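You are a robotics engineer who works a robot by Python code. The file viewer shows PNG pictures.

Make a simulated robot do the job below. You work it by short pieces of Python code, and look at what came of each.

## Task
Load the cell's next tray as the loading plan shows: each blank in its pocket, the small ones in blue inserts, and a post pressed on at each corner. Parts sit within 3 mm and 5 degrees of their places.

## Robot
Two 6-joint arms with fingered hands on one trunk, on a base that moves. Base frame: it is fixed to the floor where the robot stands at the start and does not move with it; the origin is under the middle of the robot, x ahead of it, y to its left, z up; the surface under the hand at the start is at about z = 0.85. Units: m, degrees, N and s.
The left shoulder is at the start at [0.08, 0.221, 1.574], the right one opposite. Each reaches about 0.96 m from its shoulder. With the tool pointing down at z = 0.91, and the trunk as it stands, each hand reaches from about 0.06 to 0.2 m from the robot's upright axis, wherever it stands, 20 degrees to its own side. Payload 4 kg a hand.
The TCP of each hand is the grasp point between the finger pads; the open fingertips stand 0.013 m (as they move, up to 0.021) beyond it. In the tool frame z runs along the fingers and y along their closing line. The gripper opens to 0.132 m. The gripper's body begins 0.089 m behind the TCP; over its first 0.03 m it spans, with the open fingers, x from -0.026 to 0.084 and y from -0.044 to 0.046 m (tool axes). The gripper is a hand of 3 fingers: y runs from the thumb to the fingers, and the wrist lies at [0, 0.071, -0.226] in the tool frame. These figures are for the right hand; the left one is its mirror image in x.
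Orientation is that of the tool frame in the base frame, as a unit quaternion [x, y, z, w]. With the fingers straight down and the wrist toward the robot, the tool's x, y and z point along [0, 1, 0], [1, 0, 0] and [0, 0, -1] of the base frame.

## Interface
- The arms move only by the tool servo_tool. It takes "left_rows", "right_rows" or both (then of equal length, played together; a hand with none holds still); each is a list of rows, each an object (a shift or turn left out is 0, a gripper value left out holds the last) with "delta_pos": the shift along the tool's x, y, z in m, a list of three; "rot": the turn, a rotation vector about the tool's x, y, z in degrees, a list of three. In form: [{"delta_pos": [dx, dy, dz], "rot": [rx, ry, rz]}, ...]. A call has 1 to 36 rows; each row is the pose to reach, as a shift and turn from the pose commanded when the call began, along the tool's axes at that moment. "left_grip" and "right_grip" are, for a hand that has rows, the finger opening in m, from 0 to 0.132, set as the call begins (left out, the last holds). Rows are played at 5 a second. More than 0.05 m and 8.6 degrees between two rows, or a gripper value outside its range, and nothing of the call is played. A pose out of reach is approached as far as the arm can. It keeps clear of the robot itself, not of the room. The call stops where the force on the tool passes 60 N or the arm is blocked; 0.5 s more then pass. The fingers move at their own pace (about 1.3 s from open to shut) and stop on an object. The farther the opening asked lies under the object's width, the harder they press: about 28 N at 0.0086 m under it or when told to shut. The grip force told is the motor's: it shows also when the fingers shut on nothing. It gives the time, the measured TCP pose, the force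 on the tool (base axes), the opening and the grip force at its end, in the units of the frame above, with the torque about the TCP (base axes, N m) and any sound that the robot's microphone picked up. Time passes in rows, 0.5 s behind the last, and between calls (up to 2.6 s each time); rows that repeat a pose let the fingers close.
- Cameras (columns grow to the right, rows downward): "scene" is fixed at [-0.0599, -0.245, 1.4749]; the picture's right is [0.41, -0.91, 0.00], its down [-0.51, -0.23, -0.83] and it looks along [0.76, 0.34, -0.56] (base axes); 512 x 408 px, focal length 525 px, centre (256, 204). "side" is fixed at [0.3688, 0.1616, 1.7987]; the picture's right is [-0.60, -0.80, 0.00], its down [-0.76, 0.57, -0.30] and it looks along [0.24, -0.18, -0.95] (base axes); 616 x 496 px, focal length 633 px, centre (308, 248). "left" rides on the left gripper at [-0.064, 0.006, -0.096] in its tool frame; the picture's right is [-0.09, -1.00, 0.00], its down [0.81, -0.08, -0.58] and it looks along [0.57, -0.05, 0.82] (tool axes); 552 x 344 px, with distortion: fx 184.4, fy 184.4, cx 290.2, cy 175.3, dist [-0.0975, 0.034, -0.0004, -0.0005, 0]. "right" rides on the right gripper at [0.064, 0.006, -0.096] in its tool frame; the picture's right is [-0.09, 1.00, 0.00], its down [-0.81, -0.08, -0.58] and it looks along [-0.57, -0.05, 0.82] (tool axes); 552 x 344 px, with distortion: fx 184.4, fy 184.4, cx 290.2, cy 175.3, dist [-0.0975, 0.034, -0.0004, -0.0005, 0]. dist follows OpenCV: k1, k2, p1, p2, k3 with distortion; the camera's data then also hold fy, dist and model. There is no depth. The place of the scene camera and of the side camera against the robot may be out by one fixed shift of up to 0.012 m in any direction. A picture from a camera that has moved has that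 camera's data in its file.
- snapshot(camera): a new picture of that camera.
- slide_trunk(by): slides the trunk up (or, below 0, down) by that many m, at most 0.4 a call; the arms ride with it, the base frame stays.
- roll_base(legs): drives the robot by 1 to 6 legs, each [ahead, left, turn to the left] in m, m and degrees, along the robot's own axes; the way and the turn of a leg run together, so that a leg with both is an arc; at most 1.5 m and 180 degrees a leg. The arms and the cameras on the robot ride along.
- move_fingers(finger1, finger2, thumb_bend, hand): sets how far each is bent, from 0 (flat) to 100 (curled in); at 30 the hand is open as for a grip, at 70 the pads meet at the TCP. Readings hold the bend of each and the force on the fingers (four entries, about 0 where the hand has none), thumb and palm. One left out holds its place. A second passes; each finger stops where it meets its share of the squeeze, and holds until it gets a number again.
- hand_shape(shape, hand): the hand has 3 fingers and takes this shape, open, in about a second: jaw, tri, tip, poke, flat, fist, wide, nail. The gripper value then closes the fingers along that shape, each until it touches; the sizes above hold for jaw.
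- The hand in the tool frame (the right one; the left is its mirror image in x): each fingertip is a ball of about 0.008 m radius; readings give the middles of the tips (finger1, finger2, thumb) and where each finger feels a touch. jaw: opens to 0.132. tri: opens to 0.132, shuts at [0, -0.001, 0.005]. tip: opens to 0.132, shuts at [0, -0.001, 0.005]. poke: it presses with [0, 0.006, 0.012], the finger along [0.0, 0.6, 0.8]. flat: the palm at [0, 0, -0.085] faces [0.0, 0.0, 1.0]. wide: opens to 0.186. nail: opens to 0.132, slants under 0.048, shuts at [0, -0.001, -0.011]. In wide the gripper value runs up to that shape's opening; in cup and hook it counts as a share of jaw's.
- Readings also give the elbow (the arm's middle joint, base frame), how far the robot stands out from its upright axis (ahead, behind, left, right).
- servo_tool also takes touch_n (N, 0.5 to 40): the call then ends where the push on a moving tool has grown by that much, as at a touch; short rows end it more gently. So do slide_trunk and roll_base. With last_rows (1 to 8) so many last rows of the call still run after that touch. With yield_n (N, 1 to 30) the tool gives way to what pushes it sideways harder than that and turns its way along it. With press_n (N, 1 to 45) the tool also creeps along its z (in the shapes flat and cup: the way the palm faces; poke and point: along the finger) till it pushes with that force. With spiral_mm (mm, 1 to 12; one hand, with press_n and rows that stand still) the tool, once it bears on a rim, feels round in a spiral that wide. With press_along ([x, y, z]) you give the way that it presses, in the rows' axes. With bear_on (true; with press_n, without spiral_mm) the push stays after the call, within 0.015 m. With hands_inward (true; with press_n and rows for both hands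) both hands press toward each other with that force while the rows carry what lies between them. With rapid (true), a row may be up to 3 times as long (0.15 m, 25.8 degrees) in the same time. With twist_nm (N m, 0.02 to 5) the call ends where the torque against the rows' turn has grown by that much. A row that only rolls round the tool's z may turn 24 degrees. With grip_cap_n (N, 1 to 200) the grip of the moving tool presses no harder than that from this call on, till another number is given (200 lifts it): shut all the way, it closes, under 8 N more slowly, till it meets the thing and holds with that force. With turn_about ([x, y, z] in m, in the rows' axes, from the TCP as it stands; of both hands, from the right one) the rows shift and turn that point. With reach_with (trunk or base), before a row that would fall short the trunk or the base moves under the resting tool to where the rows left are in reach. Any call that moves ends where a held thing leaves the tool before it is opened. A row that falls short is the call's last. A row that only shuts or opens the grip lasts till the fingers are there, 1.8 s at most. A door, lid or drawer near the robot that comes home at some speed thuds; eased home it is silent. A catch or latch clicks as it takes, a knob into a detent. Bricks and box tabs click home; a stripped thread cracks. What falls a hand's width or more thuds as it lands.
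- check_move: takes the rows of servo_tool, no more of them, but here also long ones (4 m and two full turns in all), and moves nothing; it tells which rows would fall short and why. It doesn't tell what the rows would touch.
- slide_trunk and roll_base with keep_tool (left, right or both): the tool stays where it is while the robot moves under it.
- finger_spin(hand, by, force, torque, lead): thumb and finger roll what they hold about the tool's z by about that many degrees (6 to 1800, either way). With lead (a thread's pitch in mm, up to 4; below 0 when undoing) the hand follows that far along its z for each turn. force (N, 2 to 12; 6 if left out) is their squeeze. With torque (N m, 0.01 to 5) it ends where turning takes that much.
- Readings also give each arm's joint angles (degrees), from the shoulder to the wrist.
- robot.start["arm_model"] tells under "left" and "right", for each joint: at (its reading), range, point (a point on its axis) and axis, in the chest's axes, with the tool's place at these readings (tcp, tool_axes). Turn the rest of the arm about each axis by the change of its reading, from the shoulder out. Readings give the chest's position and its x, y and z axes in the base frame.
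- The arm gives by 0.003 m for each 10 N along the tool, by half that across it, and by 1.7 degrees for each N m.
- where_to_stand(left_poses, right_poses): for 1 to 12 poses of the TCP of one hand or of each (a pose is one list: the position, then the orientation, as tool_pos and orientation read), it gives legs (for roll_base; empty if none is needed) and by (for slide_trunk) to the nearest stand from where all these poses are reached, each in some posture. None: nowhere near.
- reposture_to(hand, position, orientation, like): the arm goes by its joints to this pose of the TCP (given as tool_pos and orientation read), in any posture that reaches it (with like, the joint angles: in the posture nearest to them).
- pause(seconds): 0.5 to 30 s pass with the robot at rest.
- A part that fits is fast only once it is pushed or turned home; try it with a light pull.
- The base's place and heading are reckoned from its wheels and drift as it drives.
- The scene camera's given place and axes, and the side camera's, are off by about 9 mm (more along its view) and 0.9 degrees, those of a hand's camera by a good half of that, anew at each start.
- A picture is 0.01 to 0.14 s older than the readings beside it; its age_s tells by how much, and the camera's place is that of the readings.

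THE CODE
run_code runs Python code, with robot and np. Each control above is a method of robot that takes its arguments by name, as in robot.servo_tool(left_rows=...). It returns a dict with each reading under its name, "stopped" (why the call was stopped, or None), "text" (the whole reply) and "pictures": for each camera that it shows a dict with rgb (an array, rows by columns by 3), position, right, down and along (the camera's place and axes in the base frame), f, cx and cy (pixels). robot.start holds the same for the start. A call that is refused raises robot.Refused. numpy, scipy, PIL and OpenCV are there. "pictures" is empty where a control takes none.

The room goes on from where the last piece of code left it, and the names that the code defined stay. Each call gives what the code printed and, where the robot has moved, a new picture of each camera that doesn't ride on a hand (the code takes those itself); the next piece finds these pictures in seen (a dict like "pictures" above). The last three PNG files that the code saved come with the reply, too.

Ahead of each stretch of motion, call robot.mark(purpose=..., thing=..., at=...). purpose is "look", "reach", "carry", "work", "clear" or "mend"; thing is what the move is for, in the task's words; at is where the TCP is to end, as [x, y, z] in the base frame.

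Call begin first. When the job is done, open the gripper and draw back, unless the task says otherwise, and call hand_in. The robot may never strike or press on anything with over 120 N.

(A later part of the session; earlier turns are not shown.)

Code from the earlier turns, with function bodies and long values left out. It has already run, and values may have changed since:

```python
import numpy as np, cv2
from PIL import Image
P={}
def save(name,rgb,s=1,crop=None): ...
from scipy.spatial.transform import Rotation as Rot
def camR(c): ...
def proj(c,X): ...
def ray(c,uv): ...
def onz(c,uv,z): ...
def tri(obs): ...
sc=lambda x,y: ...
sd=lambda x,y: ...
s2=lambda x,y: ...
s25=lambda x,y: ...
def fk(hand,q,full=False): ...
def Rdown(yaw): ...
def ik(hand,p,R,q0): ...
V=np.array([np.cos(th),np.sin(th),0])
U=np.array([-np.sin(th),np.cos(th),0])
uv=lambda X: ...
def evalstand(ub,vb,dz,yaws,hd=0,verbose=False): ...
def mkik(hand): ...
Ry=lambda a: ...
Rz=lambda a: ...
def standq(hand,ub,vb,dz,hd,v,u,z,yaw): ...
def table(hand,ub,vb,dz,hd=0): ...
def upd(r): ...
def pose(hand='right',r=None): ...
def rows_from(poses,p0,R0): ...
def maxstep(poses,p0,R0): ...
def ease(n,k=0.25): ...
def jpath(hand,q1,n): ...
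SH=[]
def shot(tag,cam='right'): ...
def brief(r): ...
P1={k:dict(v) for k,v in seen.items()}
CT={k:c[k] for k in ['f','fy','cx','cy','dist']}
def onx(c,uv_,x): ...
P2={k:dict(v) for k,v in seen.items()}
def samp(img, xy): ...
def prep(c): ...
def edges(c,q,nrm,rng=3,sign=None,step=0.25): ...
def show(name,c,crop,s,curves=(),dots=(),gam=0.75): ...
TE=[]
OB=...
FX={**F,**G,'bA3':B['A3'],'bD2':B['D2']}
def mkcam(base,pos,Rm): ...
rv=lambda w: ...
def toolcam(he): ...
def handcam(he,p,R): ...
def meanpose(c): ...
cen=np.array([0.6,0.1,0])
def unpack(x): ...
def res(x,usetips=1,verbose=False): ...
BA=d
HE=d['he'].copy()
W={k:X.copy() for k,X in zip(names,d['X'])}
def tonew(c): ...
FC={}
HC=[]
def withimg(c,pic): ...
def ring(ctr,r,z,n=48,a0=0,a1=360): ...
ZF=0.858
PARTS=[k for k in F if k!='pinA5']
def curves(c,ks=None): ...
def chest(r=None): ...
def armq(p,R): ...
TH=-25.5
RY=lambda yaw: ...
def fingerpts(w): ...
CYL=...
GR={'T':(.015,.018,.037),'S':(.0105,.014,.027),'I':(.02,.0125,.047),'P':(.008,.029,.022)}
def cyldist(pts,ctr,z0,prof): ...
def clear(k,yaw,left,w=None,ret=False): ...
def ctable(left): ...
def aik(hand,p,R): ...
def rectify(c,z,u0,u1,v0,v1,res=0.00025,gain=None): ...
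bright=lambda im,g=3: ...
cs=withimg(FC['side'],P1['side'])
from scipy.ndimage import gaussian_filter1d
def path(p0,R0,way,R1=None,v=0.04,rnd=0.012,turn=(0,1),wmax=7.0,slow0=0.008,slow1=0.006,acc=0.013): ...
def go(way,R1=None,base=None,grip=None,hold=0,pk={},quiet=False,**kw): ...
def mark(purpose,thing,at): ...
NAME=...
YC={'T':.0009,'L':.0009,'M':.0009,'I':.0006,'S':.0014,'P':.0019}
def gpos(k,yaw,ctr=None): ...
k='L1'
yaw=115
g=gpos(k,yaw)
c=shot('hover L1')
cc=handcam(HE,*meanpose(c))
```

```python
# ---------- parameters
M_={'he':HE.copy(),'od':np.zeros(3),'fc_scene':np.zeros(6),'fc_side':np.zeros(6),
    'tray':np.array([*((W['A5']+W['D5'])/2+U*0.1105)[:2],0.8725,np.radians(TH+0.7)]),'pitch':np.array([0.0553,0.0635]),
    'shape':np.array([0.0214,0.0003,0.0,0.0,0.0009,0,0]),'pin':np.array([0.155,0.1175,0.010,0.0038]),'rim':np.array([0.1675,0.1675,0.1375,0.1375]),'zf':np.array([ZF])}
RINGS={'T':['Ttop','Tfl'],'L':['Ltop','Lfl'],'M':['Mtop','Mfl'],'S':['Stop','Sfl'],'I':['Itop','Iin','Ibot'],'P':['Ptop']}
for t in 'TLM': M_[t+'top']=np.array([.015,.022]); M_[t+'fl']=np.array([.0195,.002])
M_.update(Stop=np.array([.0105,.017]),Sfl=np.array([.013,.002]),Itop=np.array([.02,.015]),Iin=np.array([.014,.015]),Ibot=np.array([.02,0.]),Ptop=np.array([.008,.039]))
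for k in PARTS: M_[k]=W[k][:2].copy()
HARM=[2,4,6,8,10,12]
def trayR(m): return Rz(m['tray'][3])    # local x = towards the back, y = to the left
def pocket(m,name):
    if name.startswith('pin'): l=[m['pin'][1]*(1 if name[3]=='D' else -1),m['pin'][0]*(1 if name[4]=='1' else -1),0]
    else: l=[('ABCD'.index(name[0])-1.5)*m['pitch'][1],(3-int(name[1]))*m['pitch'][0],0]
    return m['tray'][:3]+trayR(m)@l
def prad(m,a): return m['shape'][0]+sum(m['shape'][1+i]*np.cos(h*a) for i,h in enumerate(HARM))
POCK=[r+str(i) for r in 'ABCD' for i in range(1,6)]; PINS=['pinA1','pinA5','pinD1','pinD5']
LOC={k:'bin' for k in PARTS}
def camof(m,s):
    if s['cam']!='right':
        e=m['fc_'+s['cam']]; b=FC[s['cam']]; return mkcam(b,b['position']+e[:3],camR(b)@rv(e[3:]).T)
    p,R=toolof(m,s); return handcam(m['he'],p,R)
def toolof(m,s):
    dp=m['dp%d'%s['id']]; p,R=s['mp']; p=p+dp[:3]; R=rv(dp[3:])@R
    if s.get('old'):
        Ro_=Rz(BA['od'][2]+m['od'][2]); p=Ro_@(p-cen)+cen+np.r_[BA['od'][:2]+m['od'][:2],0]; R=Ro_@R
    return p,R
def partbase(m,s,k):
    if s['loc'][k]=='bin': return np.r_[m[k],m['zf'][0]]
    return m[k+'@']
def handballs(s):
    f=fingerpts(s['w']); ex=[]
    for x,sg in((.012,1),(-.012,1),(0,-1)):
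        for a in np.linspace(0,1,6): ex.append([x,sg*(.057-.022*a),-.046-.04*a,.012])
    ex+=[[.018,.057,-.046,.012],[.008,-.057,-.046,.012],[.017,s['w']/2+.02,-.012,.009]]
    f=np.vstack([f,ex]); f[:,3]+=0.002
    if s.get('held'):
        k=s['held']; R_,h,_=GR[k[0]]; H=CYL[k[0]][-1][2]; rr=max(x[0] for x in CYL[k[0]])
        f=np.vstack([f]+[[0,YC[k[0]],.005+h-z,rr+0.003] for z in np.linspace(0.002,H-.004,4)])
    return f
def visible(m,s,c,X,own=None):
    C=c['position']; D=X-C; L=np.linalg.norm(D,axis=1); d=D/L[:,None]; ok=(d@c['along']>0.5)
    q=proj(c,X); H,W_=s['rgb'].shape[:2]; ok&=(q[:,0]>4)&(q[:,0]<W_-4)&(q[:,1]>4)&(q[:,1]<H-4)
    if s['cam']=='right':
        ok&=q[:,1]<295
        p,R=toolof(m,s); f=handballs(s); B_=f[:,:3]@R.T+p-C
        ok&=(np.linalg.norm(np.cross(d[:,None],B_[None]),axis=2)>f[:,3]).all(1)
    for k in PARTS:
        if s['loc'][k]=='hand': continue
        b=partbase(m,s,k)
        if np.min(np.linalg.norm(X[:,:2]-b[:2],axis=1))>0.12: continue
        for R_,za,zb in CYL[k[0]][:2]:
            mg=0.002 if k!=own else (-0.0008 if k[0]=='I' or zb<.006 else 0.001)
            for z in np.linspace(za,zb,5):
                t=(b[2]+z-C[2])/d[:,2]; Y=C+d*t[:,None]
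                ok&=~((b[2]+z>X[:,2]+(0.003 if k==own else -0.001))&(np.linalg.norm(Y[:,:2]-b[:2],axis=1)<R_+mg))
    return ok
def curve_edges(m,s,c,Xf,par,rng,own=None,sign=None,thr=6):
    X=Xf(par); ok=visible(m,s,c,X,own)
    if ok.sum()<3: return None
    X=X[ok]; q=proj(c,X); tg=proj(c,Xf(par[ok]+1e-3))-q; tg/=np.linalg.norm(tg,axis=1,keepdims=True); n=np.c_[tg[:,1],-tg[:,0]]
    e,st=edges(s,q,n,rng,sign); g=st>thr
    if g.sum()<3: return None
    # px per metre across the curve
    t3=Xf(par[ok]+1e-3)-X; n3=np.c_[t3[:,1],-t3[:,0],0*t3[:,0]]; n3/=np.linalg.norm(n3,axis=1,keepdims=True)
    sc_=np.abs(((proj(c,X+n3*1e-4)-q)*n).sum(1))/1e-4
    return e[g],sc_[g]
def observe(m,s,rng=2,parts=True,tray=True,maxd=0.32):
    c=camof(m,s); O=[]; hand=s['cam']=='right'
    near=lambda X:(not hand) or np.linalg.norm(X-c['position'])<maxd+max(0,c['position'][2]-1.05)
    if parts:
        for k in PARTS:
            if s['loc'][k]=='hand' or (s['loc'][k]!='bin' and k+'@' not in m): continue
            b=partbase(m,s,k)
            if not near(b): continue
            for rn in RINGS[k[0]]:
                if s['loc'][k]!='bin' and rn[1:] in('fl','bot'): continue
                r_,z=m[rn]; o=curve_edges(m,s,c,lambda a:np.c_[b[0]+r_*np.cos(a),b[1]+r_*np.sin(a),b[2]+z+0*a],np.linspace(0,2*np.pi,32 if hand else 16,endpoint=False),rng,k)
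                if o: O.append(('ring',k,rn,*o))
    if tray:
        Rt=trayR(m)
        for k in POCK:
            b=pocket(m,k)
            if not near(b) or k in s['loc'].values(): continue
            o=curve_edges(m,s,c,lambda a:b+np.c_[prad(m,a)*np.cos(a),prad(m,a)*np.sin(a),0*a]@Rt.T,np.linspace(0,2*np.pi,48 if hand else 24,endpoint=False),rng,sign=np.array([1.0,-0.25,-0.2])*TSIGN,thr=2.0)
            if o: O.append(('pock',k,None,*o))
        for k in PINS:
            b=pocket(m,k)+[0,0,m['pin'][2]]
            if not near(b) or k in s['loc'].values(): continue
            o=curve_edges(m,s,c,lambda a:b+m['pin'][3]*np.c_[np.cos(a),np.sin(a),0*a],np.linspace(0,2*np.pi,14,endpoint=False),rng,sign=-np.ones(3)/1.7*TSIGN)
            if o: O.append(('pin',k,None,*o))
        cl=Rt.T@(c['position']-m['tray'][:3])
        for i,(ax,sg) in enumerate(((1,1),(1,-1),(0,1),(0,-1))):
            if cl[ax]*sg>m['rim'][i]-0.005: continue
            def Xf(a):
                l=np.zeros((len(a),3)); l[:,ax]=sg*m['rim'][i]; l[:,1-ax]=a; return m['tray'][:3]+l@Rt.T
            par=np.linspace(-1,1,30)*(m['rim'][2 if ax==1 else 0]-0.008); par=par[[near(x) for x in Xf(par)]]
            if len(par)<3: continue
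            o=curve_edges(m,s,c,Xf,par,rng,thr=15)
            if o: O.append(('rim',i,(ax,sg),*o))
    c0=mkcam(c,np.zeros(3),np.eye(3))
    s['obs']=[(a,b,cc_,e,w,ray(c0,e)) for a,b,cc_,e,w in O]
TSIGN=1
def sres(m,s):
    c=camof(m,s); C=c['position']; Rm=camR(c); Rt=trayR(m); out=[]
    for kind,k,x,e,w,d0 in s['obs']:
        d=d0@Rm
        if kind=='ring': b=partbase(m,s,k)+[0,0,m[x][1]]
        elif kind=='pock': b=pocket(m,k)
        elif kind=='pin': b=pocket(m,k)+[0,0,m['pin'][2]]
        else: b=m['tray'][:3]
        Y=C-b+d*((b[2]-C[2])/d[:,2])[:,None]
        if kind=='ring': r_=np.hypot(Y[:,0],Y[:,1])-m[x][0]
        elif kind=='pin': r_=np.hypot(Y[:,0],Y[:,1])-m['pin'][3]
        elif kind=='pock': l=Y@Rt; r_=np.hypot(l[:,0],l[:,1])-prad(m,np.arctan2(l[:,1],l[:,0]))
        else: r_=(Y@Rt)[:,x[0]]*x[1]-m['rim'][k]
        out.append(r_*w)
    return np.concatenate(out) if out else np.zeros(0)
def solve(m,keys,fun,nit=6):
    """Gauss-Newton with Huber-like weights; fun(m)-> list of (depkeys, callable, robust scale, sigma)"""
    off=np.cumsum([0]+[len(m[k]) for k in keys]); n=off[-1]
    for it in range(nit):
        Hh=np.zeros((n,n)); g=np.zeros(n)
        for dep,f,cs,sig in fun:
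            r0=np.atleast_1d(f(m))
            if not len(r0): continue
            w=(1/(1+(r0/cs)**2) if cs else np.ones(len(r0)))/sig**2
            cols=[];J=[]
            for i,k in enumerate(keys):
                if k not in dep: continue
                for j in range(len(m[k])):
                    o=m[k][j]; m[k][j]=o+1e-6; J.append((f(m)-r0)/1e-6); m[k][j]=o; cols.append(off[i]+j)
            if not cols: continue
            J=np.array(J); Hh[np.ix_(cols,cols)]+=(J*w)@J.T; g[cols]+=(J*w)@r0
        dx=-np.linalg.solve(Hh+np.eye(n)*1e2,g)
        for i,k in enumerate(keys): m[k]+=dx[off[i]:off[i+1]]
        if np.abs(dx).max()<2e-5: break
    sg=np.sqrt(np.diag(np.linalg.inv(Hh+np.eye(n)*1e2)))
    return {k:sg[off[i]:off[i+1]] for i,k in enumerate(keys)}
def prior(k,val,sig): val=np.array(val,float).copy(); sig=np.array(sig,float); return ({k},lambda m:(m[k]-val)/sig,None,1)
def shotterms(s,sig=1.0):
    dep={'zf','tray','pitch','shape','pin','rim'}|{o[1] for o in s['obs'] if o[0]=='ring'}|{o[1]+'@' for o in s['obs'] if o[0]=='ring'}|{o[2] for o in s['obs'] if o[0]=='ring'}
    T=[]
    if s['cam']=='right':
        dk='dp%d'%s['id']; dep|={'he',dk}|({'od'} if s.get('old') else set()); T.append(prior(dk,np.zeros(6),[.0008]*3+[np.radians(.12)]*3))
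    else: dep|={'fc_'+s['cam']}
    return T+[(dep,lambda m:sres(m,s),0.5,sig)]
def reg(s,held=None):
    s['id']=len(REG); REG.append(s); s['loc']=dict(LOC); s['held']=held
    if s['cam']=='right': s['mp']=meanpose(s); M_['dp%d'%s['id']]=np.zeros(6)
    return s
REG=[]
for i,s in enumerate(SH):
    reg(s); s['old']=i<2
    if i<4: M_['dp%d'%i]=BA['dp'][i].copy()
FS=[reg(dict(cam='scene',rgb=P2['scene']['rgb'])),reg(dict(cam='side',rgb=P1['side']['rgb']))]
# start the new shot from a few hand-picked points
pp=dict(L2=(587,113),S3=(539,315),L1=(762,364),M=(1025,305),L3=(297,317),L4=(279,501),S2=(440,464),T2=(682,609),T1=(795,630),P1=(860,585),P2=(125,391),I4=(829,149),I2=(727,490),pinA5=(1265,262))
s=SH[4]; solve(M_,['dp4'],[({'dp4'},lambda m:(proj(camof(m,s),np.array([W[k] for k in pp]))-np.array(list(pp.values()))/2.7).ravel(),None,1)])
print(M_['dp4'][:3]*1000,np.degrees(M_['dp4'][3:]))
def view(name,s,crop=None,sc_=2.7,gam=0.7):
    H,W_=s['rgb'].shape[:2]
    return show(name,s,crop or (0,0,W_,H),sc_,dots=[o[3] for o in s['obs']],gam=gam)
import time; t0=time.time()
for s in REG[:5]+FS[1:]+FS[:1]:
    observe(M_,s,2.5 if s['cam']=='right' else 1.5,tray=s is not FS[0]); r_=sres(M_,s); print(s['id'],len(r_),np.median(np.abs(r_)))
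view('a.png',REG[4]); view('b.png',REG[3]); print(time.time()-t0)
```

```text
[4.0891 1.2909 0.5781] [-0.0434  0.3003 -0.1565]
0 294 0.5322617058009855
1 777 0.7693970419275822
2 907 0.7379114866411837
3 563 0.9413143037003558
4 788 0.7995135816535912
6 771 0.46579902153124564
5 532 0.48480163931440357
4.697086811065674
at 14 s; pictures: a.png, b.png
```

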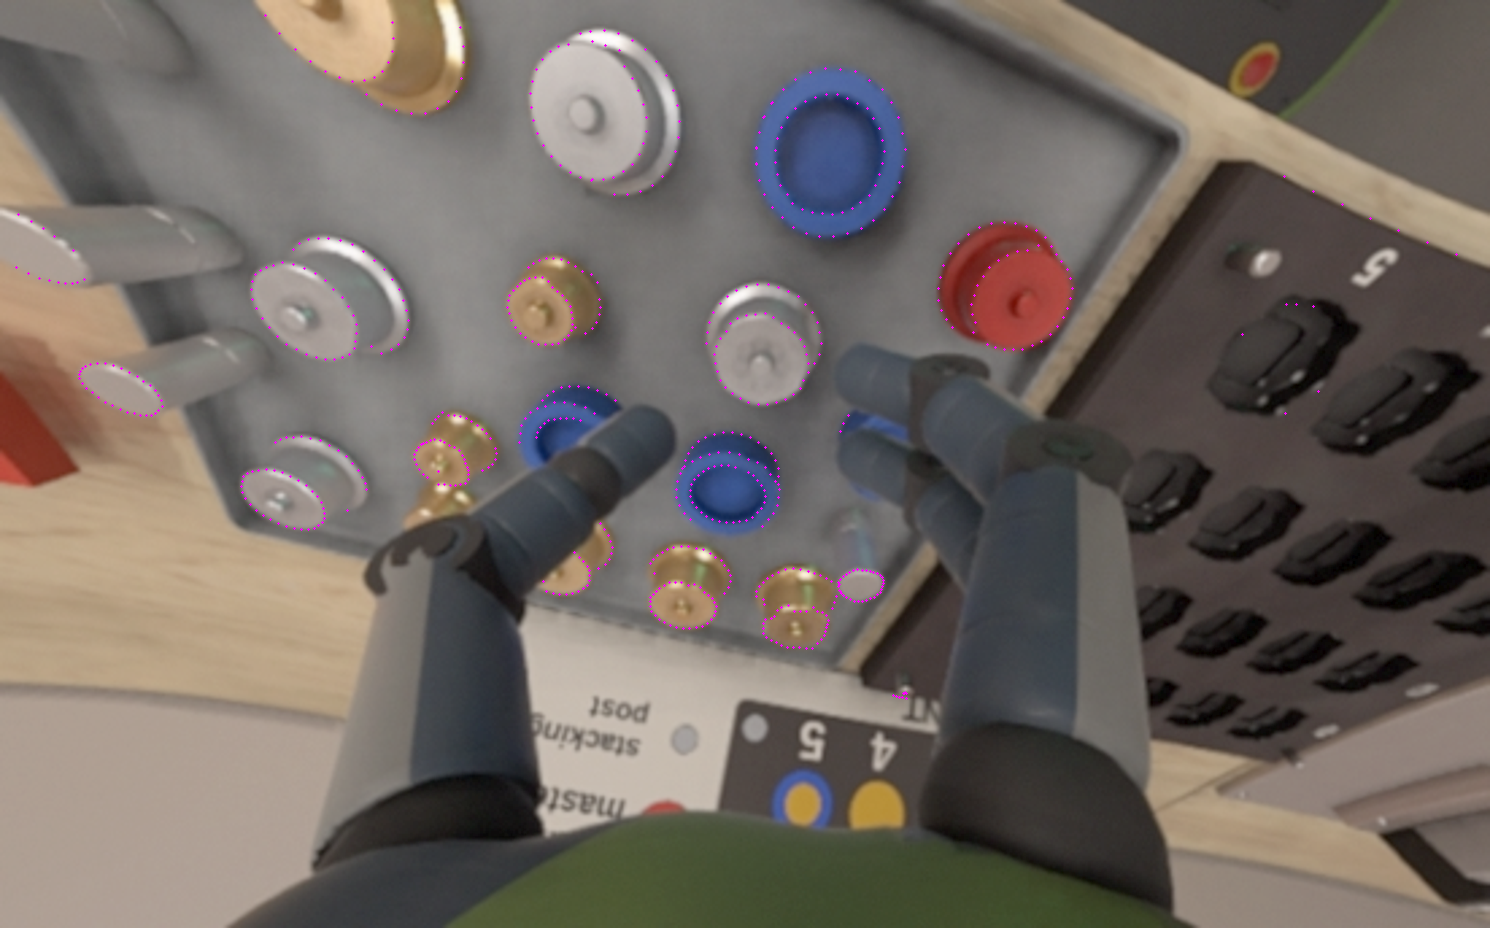

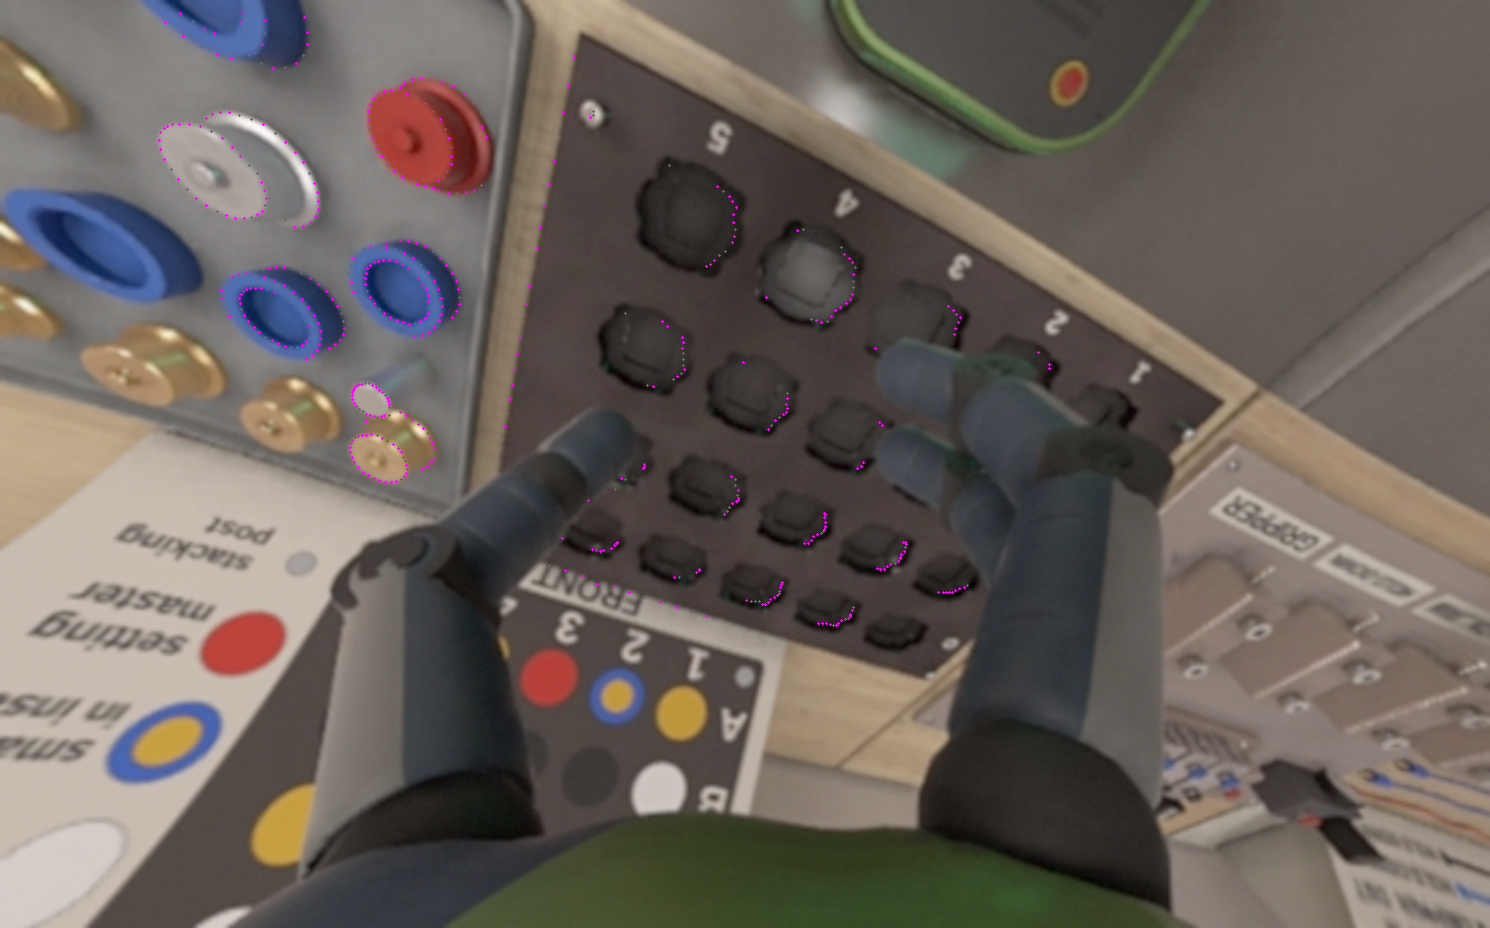

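```python
TSIGN=-1
M_['tray'][:2]-=V[:2]*0.001
def tipterm(si,ti,e):
    d0=ray(mkcam(CT,np.zeros(3),np.eye(3)),e); tip=SH[si]['tips'][ti]
    def f(m):
        t=toolcam(m['he']); return (np.linalg.norm(np.cross(d0@camR(t),tip-t['position']),axis=1)-0.008)*1000
    return ({'he'},f,1.0,1.5)
s=SH[4]
for ti,ctr,(b0,b1) in [(0,(866,374),(100,280)),(1,(866,457),(110,240)),(2,(646,436),(240,400))]:
    a=np.radians(np.linspace(b0,b1,16)); n_=np.c_[np.cos(a),np.sin(a)]
    e,st=edges(s,np.array(ctr)/2.7+n_*(11.3 if ti==0 else 10.5),n_,2); TE.append((4,ti,e[st>4]))
TEu=TE[:6]+TE[8:]
RK=[r for t in 'TLMSIP' for r in RINGS[t]]
PRI=[prior('he',np.zeros(6),[.006]*3+[np.radians(.5)]*3),prior('od',np.zeros(3),[.02,.02,.03]),prior('zf',[ZF],[.02]),prior('pin',M_['pin'],[.003]*4),prior('rim',M_['rim'],[.005]*4),prior('shape',M_['shape'],[.002]*7)]
PRI+=[prior(k,np.zeros(6),[.015]*3+[.02]*3) for k in('fc_scene','fc_side')]+[prior(k,M_[k],[.002,.0001 if k=='Ibot' else .003]) for k in RK]
# board dots as far landmarks
M_['bA3']=W['bA3'].copy(); M_['bD2']=W['bD2'].copy()
def ptterm(s,k,uv_):
    dep={k,'he','od','dp%d'%s['id'],'fc_'+s['cam']}; return (dep,lambda m:proj(camof(m,s),m[k])[0]-uv_,1.0,0.5)
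PT=[ptterm(REG[i],k,np.array(OB[i][k])/2.5) for i in OB for k in('bA3','bD2') if k in OB[i]]+[ptterm(FS[j],k,np.array(FX[k][j])) for j in(0,1) for k in('bA3','bD2')]
def globalfit(shots,rngs=(2.0,1.5),extra=[]):
    for rng in rngs:
        for s in shots: observe(M_,s,rng if s['cam']=='right' else min(rng,1.5),tray=s is not FS[0])
        keys=['he','od','fc_scene','fc_side','tray','pitch','shape','pin','rim','zf','bA3','bD2']+RK+PARTS+['dp%d'%s['id'] for s in shots if s['cam']=='right']
        fun=PRI+PT+[tipterm(*t) for t in TEu]+[t for s in shots for t in shotterms(s,1.0 if s['cam']=='right' else 1.5)]+extra
        sg=solve(M_,keys,fun,4)
    for s in shots:
        r_=sres(M_,s); print(s['id'],s.get('tag'),len(r_),round(np.median(np.abs(r_)),2),*( ((M_['dp%d'%s['id']][:3]*1000).round(1),np.degrees(M_['dp%d'%s['id']][3:]).round(2)) if s['cam']=='right' else ()))
    print('he',M_['he'][:3]*1000,np.degrees(M_['he'][3:]),sg['he'][:3]*1000)
    for k in ['tray','pitch','shape','pin','rim','zf']+RK: print(k,(M_[k]*1000).round(2),(sg[k]*1000).round(2))
t0=time.time(); globalfit(REG[:7],(2.5,2,1.5)); print(time.time()-t0)
view('a.png',REG[4]); view('b.png',REG[3])
```

```text
0 start 246 0.14 [-0.3 -0.  -0.2] [-0.   -0.   -0.02]
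1 ready0 685 0.15 [0.2 0.  0.1] [-0.04 -0.04  0.03]
2 ready1 1369 0.16 [-1.2  0.2 -0.3] [ 0.04  0.12 -0.  ]
3 ready2 1030 0.17 [-0.  -0.3 -0.2] [-0.01  0.   -0.06]
4 hover L1 895 0.2 [1.2 0.2 0.5] [ 0.03 -0.07 -0.03]
5 None 536 0.16
6 None 1097 0.18
he [-2.3557  6.6829 -9.5223] [ 0.2363  0.3947 -0.2458] [0.4095 0.3385 0.567 ]
tray [ 738.51  212.29  869.21 -437.43] [0.9  0.69 1.01 2.88]
pitch [55.7  64.05] [0.18 0.21]
shape [22.58 -0.61 -0.77 -0.29  0.8  -0.02 -0.25] [0.08 0.07 0.06 0.06 0.06 0.06 0.06]
pin [155.33 117.47  11.5    3.63] [0.53 0.41 0.39 0.15]
rim [169.16 169.3  137.78 138.61] [0.72 0.57 0.62 0.47]
zf [857.69] [1.07]
Ttop [15.22 21.62] [0.12 0.44]
Tfl [20.11  2.46] [0.16 0.5 ]
Ltop [15.03 21.53] [0.08 0.4 ]
Lfl [20.05  2.46] [0.1  0.43]
Mtop [15.16 21.37] [0.13 0.48]
Mfl [20.25 -0.56] [0.18 0.73]
Stop [10.48 17.62] [0.08 0.44]
Sfl [13.9   2.12] [0.14 0.53]
Itop [20.6  14.64] [0.09 0.37]
Iin [14.64 14.07] [0.09 0.38]
Ibot [20.76  0.01] [0.16 0.1 ]
Ptop [ 8.48 37.  ] [0.15 0.48]
22.848902463912964
at 14 s; pictures: a.png, b.png
```

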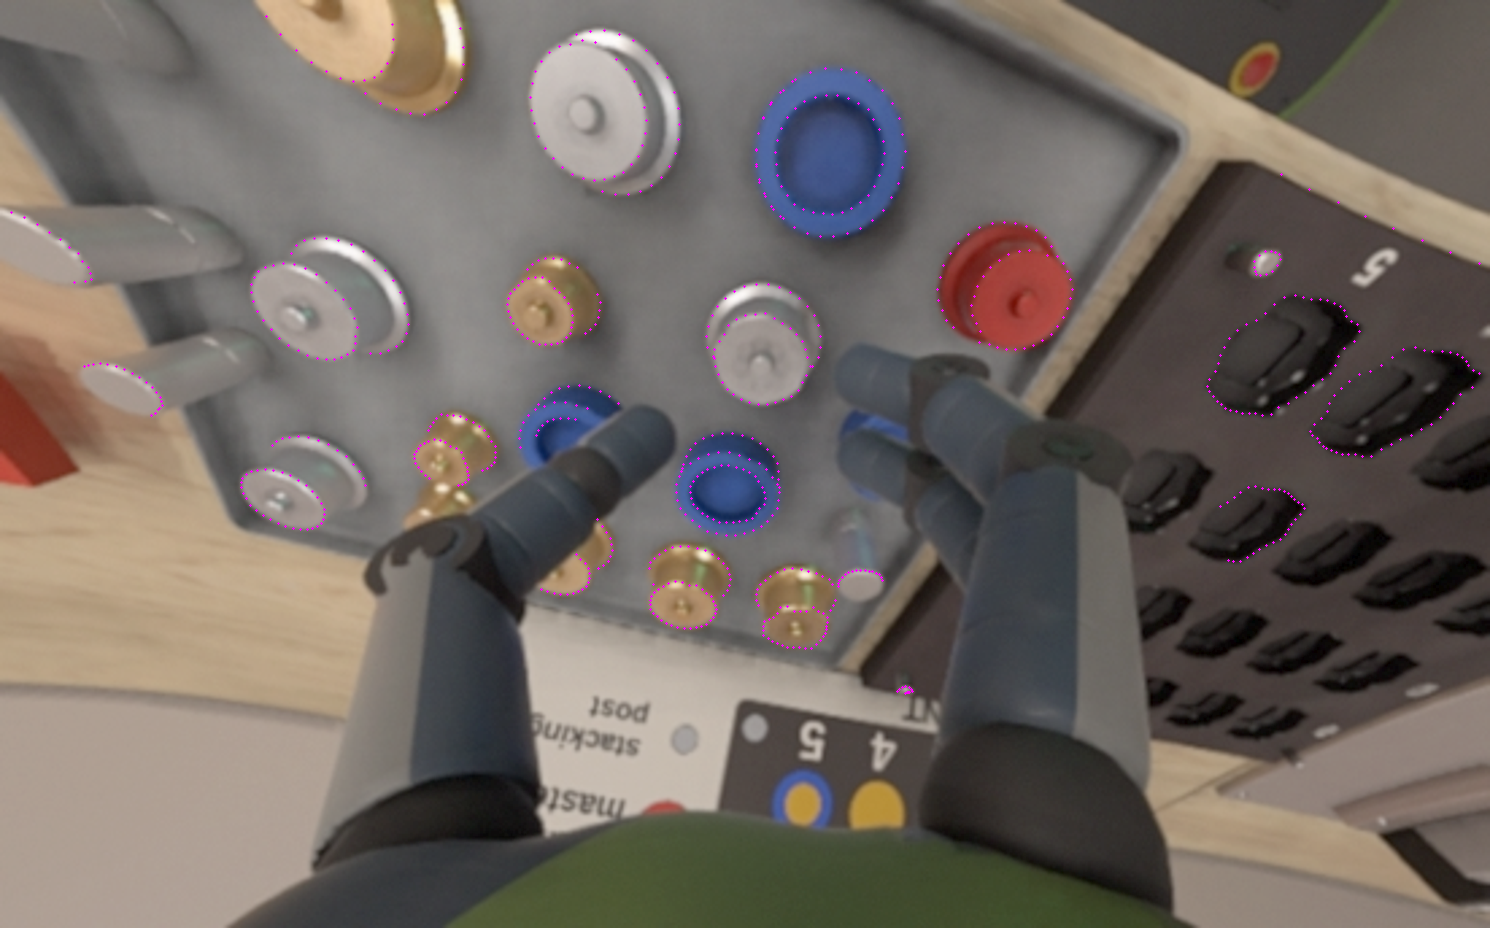

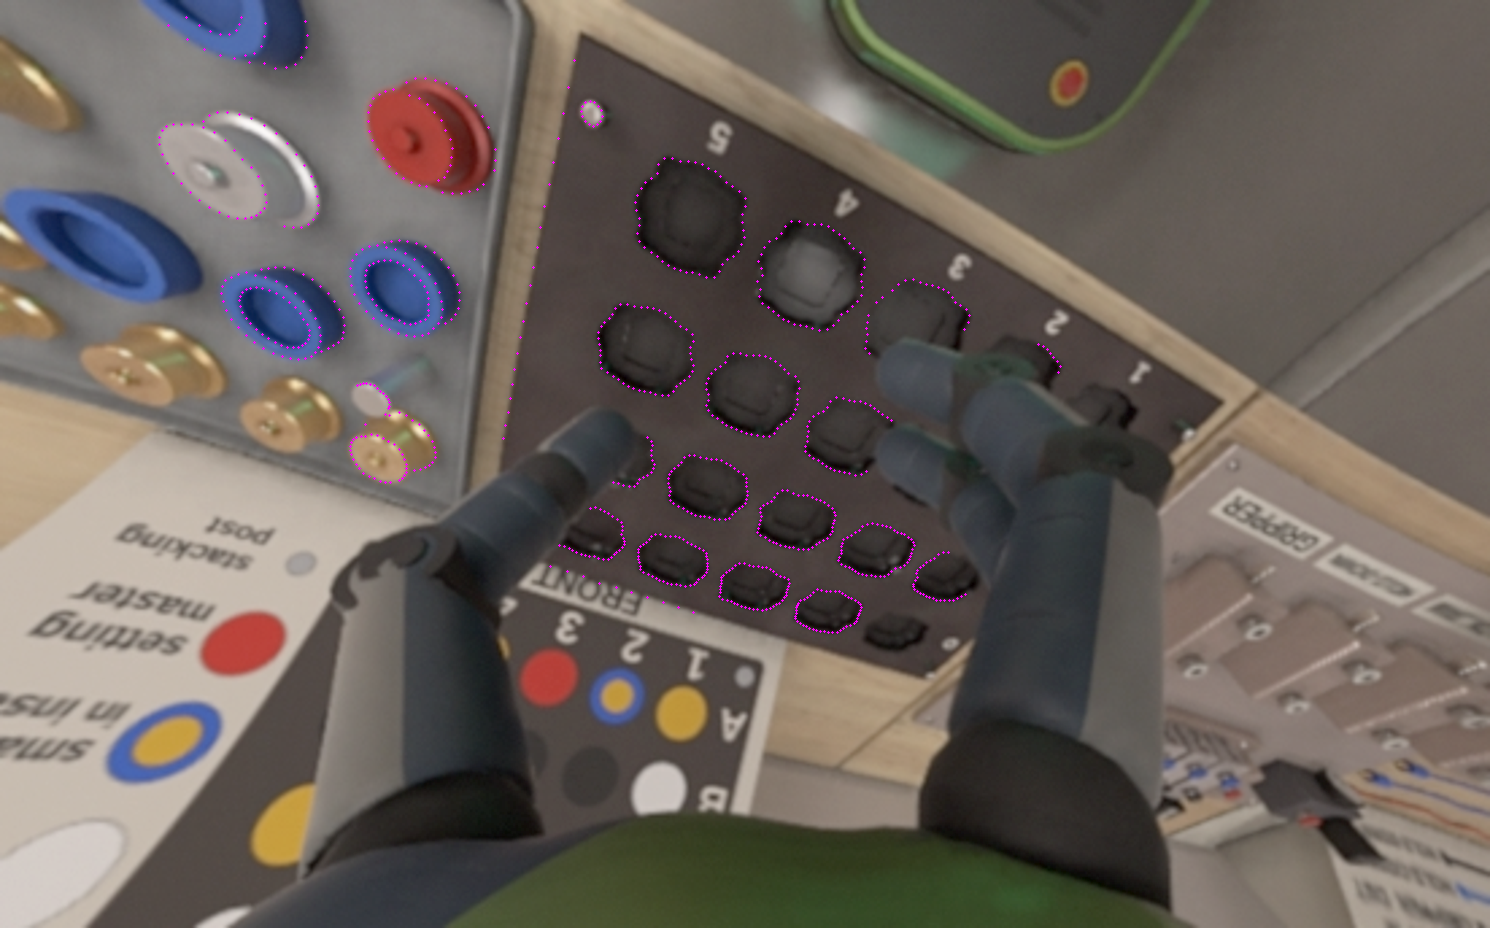

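```python
def sync():
    global ZF
    ZF=float(M_['zf'][0])
    for k in PARTS: W[k][:2]=M_[k]
sync()
for t in 'TLM': GR[t]=(.015,.0165,.036); CYL[t]=[(.020,0,.005),(.015,0,.0215),(.0035,0,.0245)]
CYL['S']=[(.014,0,.005),(.0105,0,.0175),(.003,0,.0205)]; CYL['I']=[(.0206,0,.0145)]; CYL['P']=[(.0085,0,.0375)]
GR['I']=(.0206,.0115,.047); GR['S']=(.0105,.0135,.026); GR['P']=(.0085,.027,.022)
base=toolof(M_,REG[4]); g=gpos('L1',115); print(base[0],g)
r=go([np.r_[g[:2],0.90],g],RY(115),base=base,grip=0.037,pk=dict(v=0.015,rnd=0.004,slow1=0.004,acc=0.006,turn=(0,.5)))
s=reg(shot('at L1')); 
def locate(s,rngs=(4,2,1.5),extra=[],**kw):
    dk='dp%d'%s['id']
    for rng in rngs:
        observe(M_,s,rng,**kw); sg=solve(M_,[dk],shotterms(s)+extra,5)
    r_=sres(M_,s); print('  loc',s['tag'],len(r_),'med %.2f'%np.median(np.abs(r_)),'dp',(M_[dk][:3]*1000).round(1),np.degrees(M_[dk][3:]).round(2),'sig',(sg[dk][:3]*1000).round(2))
    return toolof(M_,s)
p,R=locate(s); print('off target',(p-g)*1000, 'part in tool',R.T@(np.r_[W['L1'][:2],ZF]-p)*1000); view('a.png',s)
```

```text
[ 0.5864 -0.032   0.9252] [ 0.5851 -0.0335  0.8792]
rows 5 margin 23 err [ 0.1 -1.   0.4] [-0.11  0.12 -0.07]
t 15.0 stop None p [ 0.5852 -0.0345  0.8796] F [-1.1, 0.4, -0.2] M [0.03, 0.0, 0.01] w 0.0357 gf 0.0 ff [0.0, 0.1, 0.0, 0.0, 0.1, 0.0]
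  loc at L1 761 med 0.28 dp [0.2 1.  1. ] [ 0.09 -0.02 -0.12] sig [0.05 0.06 0.07]
off target [-0.0722 -0.2177  0.7413] part in tool [-0.0883  1.1122 22.2416]
at 15 s; pictures: scene, side, a.png
```

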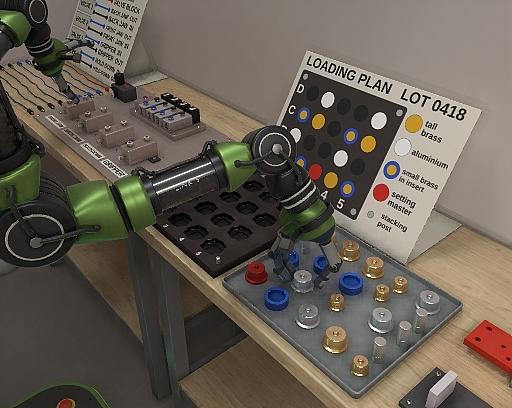

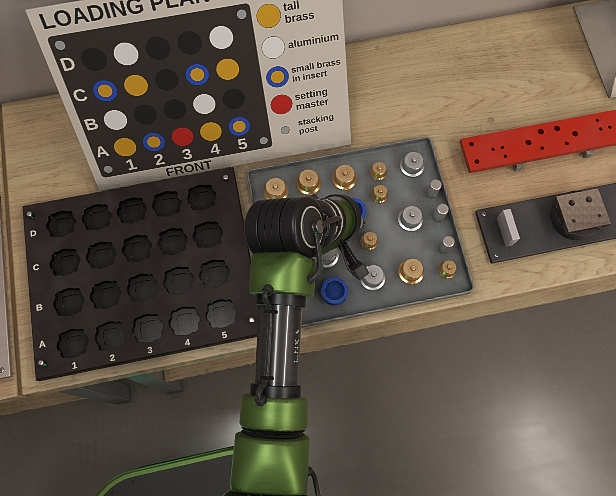

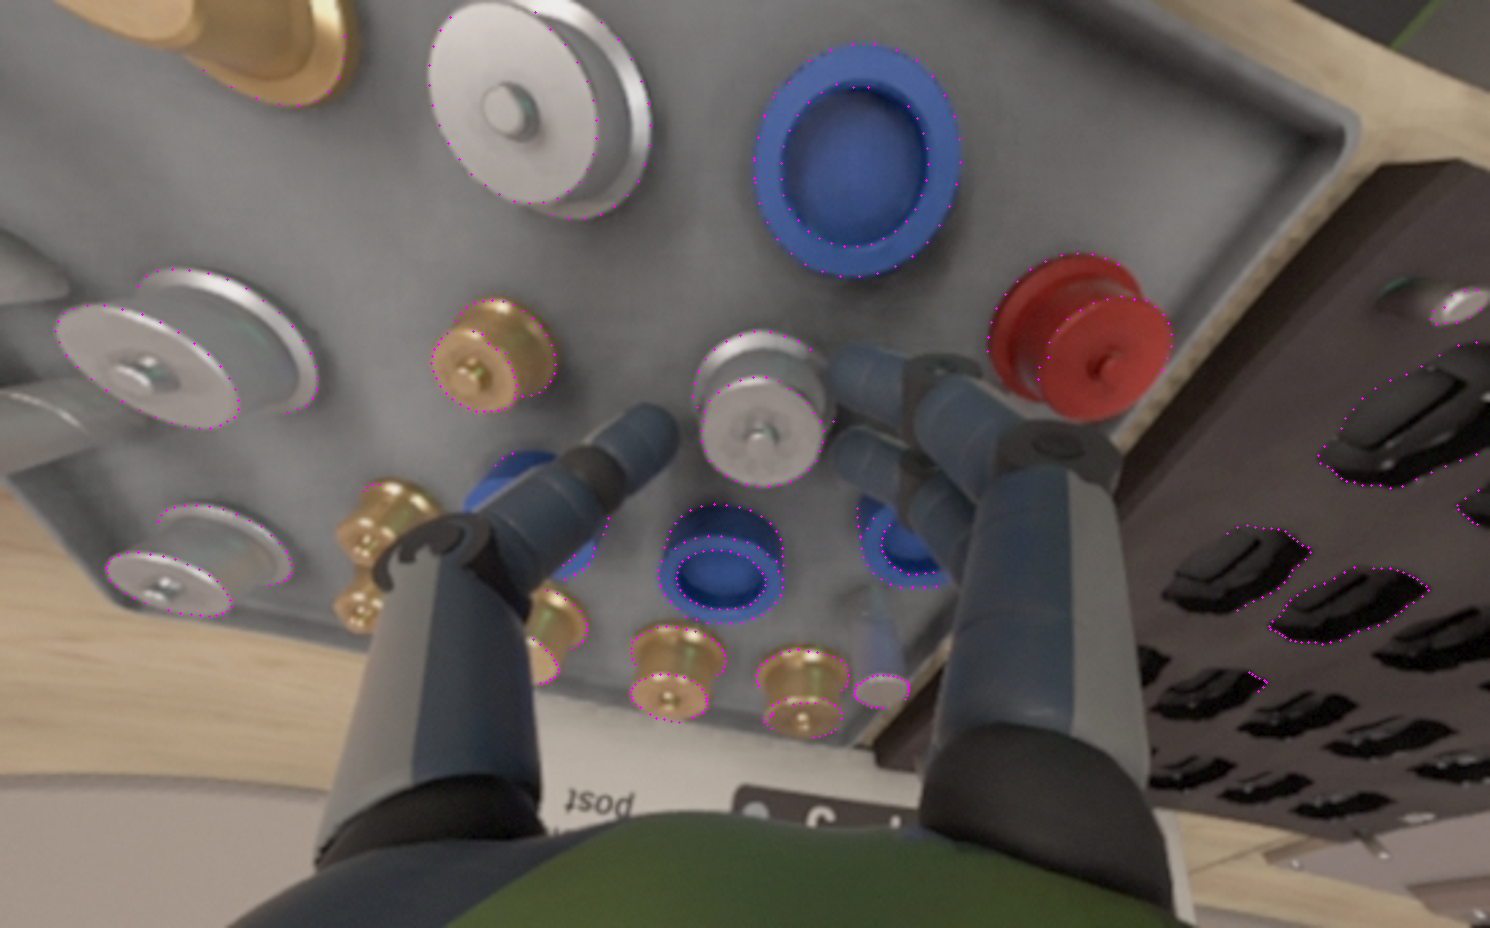

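```python
Z={'delta_pos':[0,0,0],'rot':[0,0,0]}
r=upd(robot.servo_tool(right_rows=[Z],right_grip=0.0,grip_cap_n=16)); print(r['text'])
LOC['L1']='hand'; s=reg(shot('grip L1'),'L1'); p,R=locate(s)
show('a.png',s,(190,100,380,220),8,gam=.8)
```

```text
time: 16.0
left_tool_pos: [0.9489, 0.7137, 1.0094]
left_orientation: [0.607, 0.647, 0.336, 0.316]
left_contact_force: [0.6, 0.1, 0.2]
left_mean force: [-0.18, 0.05, 0.19]
left_moment: [0.0, 0.0, 0.03]
left_gripper_width: 0.1322
left_grasp_force: 0.1
left_shape: jaw
left_bend: [30.0, 30.0, 30.0]
left_finger forces: [0.0, 0.0, 0.0, 0.1, 0.0, 0.1]
left_fingertips: [[-0.0123, 0.0741, 0.0049], [0.0119, 0.0735, 0.0056], [-0.0002, -0.0751, 0.0039]]
left_joint angles: [28.2, -5.4, 0.0, 120.5, 0.1, -100.2, 0.1]
left_elbow: [0.4746, 0.6867, 1.0835]
right_tool_pos: [0.5853, -0.0349, 0.878]
right_orientation: [0.005, 1.0, -0.001, -0.001]
right_contact_force: [-0.2, -0.2, 1.2]
right_mean force: [-0.04, 0.39, 0.02]
right_moment: [0.06, -0.02, 0.0]
right_gripper_width: 0.0226
right_grasp_force: 16.0
right_shape: jaw
right_bend: [64.0, 63.0, 63.0]
right_finger forces: [6.0, 6.7, 0.1, 0.1, 12.6, 0.0]
right_fingertips: [[0.0116, 0.0191, 0.0059], [-0.0122, 0.0205, 0.0058], [0.0004, -0.0193, 0.003]]
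right_touch: [[0.0077, 0.0129, 0.005], [-0.0083, 0.0147, 0.0061], [-0.0011, -0.014, 0.0037]]
right_joint angles: [15.6, 0.2, 0.0, 98.7, -31.2, -73.4, -127.4]
right_elbow: [0.3215, 0.2591, 1.0874]
right joints allow a turn about the tool's z of: [70.0, -30.0]
trunk travel left (down, up): [-0.716, 0.124]
robot x, y, heading: [0.3098, 0.5189, -24.6]
stands out: [0.558, 0.29, 0.488, 0.451]
chest position: [0.3133, 0.5158, 1.4638]
chest axes: [[0.9092, -0.4163, -0.0017], [0.4163, 0.9092, 0.0], [0.0015, -0.0006, 1.0]]
  loc grip L1 698 med 0.30 dp [0.2 0.9 0.9] [ 0.02  0.02 -0.12] sig [0.05 0.06 0.07]
at 16 s; pictures: scene, side, a.png
```

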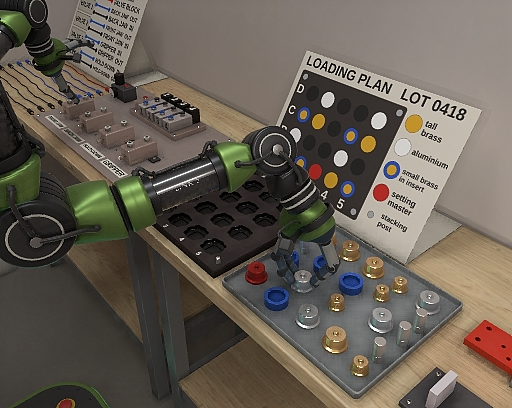

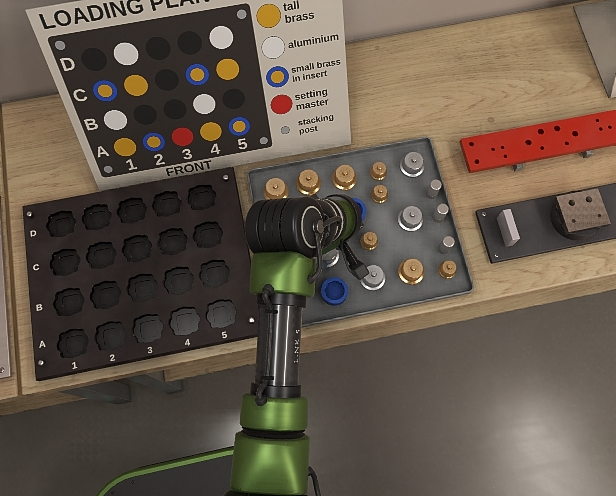

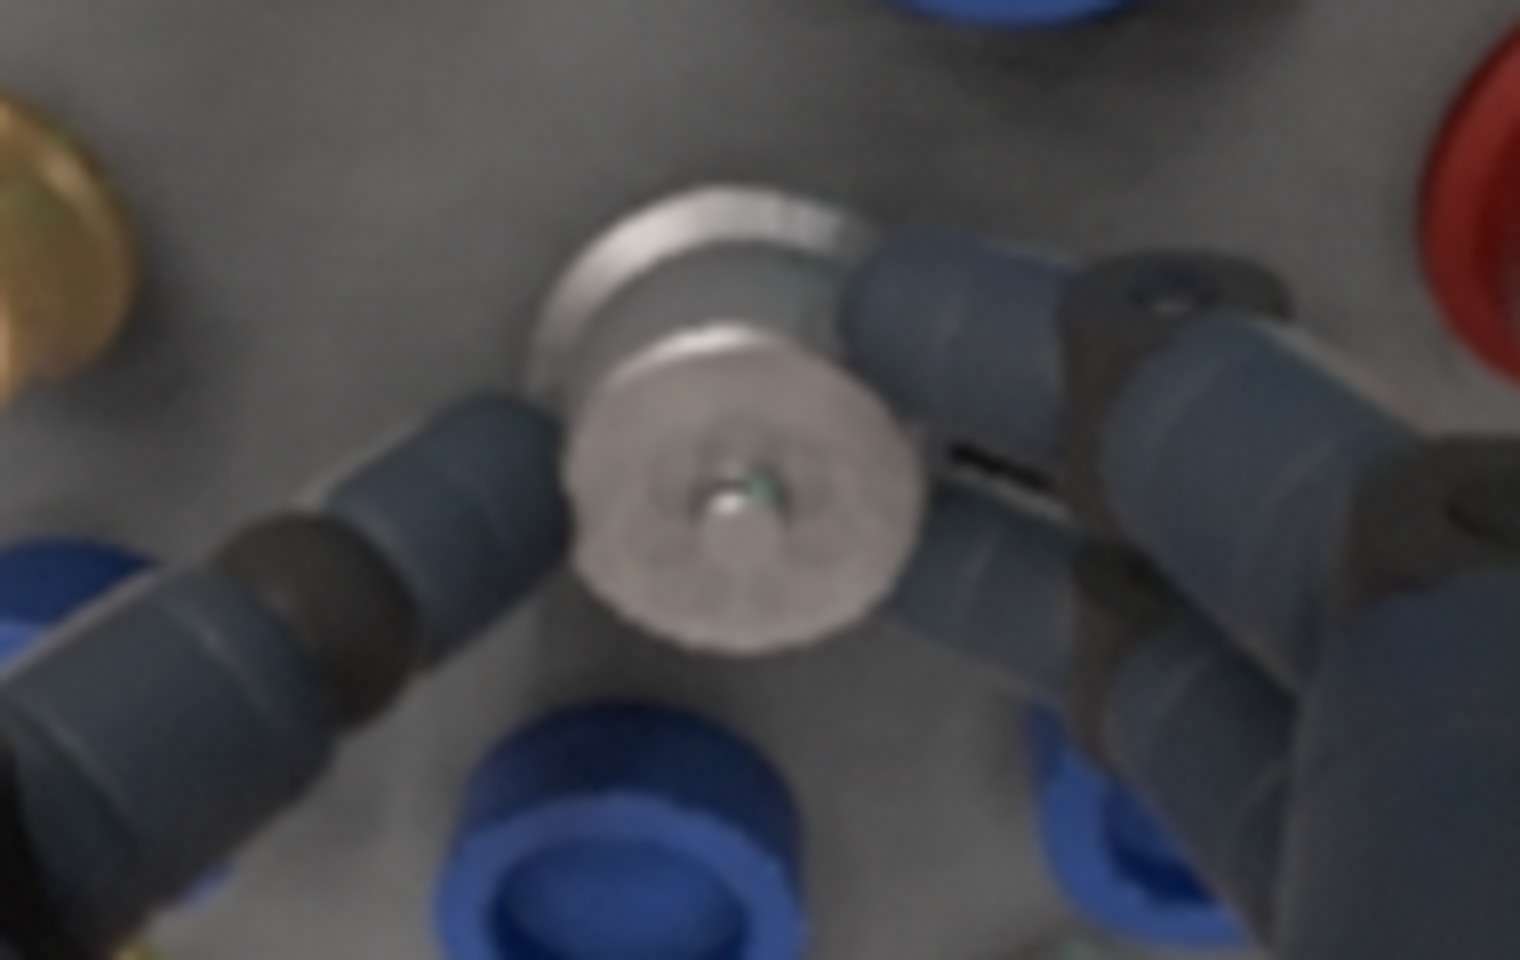

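```python
def heldfit(s,k,init=None,rngs=(4,2.5,1.5),tiltsig=3.0):
    """pose of the held part in the tool frame: returns centre of its underside and its up axis"""
    t=toolcam(M_['he']); C=t['position']; ty=k[0]; R_,h,_=GR[ty]
    # x = point on the axis at grip height (3), tilt (2)
    m={'x':np.array([0,YC[ty],.005,0,0.]) if init is None else init.copy()}; x0=np.array([0,YC[ty],.005,0,0.])
    def frame(m):
        Q=rv(np.r_[m['x'][3:],0])@np.diag([1,-1,-1.]); return m['x'][:3]-Q[:,2]*h,Q
    f=fingerpts(s['w']); f[:,3]+=0.001
    for rng in rngs:
        b,Q=frame(m); O=[]
        for rn in RINGS[ty]:
            r_,z=M_[rn]; a=np.linspace(0,2*np.pi,64,endpoint=False)
            Xf=lambda a:b+np.c_[r_*np.cos(a),r_*np.sin(a),z+0*a]@Q.T
            X=Xf(a); D=X-C; L=np.linalg.norm(D,axis=1); d=D/L[:,None]; B_=f[:,:3]-C
            hid=(np.linalg.norm(np.cross(d[:,None],B_[None]),axis=2)<f[:,3])
            if z>0.01: hid&=(d@B_.T<L[:,None]-0.001)
            ok=~hid.any(1)
            if z<0.01:
                Cl=Q.T@(C-b); dl=d@Q; Rb,_,zb=[x for x in CYL[ty] if x[2]>.01][0]
                for zz in np.linspace(z+.004,zb,6):
                    Y=Cl+dl*((zz-Cl[2])/dl[:,2])[:,None]; ok&=np.hypot(Y[:,0],Y[:,1])>Rb+(0.0012 if ty!='I' else -0.0003)
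            if ok.sum()<3: continue
            q=proj(t,X[ok]); tg=proj(t,Xf(a[ok]+1e-3))-q; tg/=np.linalg.norm(tg,axis=1,keepdims=True); n=np.c_[tg[:,1],-tg[:,0]]
            e,st=edges(s,q,n,rng); g=st>6
            n3=np.c_[np.cos(a),np.sin(a),0*a][ok]@Q.T; w=np.abs(((proj(t,X[ok]+n3*1e-4)-q)*n).sum(1))/1e-4
            if g.sum()>2: O.append((r_,z,e[g],w[g],ray(t,e[g])))
        def fr(m):
            b,Q=frame(m); Cl=Q.T@(C-b); out=[]
            for r_,z,e,w,d in O:
                dl=d@Q; Y=Cl+dl*((z-Cl[2])/dl[:,2])[:,None]; out.append((np.hypot(Y[:,0],Y[:,1])-r_)*w)
            return np.concatenate(out)
        sg=solve(m,['x'],[({'x'},fr,0.5,0.7),prior('x',x0,[.001,.002,.0012,np.radians(tiltsig),np.radians(tiltsig)])],6)
    b,Q=frame(m); s['hdots']=[o[2] for o in O]; s['hb'],s['hQ']=b,Q
    print('  held',k,'grip pt',(m['x'][:3]*1000).round(1),'tilt',np.degrees(m['x'][3:]).round(1),'bottom',(b*1000).round(1),'med %.2f'%np.median(np.abs(fr(m))),len(fr(m)))
    return b,Q
heldfit(REG[7],'L1'); heldfit(REG[8],'L1')
def hview(name,s,crop=(190,90,380,220),sc_=7,gam=.6,cv=()): return show(name,s,crop,sc_,cv,dots=[o[3] for o in s.get('obs',[])]+s.get('hdots',[]),gam=gam)
hview('b.png',REG[8])
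for nm in ['B1','B4','D2','D5','A1','A4','C2','C5','A3','C1','A2','C4','A5']+PINS:
    print(nm,' '.join('%d:%3d'%(y,min(armq(pocket(M_,nm)+[0,0,dz],RY(y))[1] for dz in(.015,.07))) for y in range(90,171,10)))
```

```text
held L1 grip pt [0.5 1.2 5. ] tilt [-0.4 -2.4] bottom [-0.2  1.4 21.5] med 0.16 91
  held L1 grip pt [0.2 1.4 3.9] tilt [ 0.7 -1.7] bottom [-0.3  1.1 20.4] med 0.17 84
B1 90: -8 100: -3 110:  1 120:  7 130: 13 140: 19 150: 25 160: 27 170: 25
B4 90:  0 100:  5 110: 11 120: 17 130: 19 140: 17 150: 15 160: 14 170: 13
D2 90:  5 100: 10 110: 15 120: 20 130: 26 140: 31 150: 36 160: 37 170: 26
D5 90: 11 100: 16 110: 22 120: 27 130: 33 140: 38 150: 28 160: 18 170:  6
A1 90:-13 100: -8 110: -3 120:  2 130:  8 140: 14 150: 20 160: 18 170: 17
A4 90: -4 100:  1 110:  8 120: 11 130:  9 140:  8 150:  6 160:  5 170:  4
C2 90: -1 100:  3 110:  9 120: 14 130: 20 140: 26 150: 31 160: 32 170: 28
C5 90:  6 100: 12 110: 18 120: 24 130: 28 140: 26 150: 24 160: 17 170:  6
A3 90: -8 100: -2 110:  3 120:  9 130: 13 140: 11 150: 10 160:  8 170:  7
C1 90: -2 100:  2 110:  7 120: 13 130: 18 140: 24 150: 30 160: 35 170: 34
A2 90:-11 100: -6 110:  0 120:  5 130: 11 140: 16 150: 14 160: 13 170: 11
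C4 90:  3 100:  8 110: 14 120: 20 130: 26 140: 28 150: 26 160: 25 170: 14
A5 90:  1 100:  7 110: 10 120:  8 130:  7 140:  5 150:  4 160:  3 170:  3
pinA1 90:-16 100:-11 110: -6 120:  0 130:  4 140: 10 150: 16 160: 21 170: 20
pinA5 90:  5 100:  8 110:  6 120:  4 130:  3 140:  2 150:  1 160:  0 170: -1
pinD1 90:-99 100:-99 110:-99 120:  2 130: 13 140: 20 150: 26 160: 30 170: 33
pinD5 90: 15 100: 21 110: 26 120: 31 130: 37 140: 35 150: 24 160: 13 170:  1
at 16 s; pictures: b.png
```

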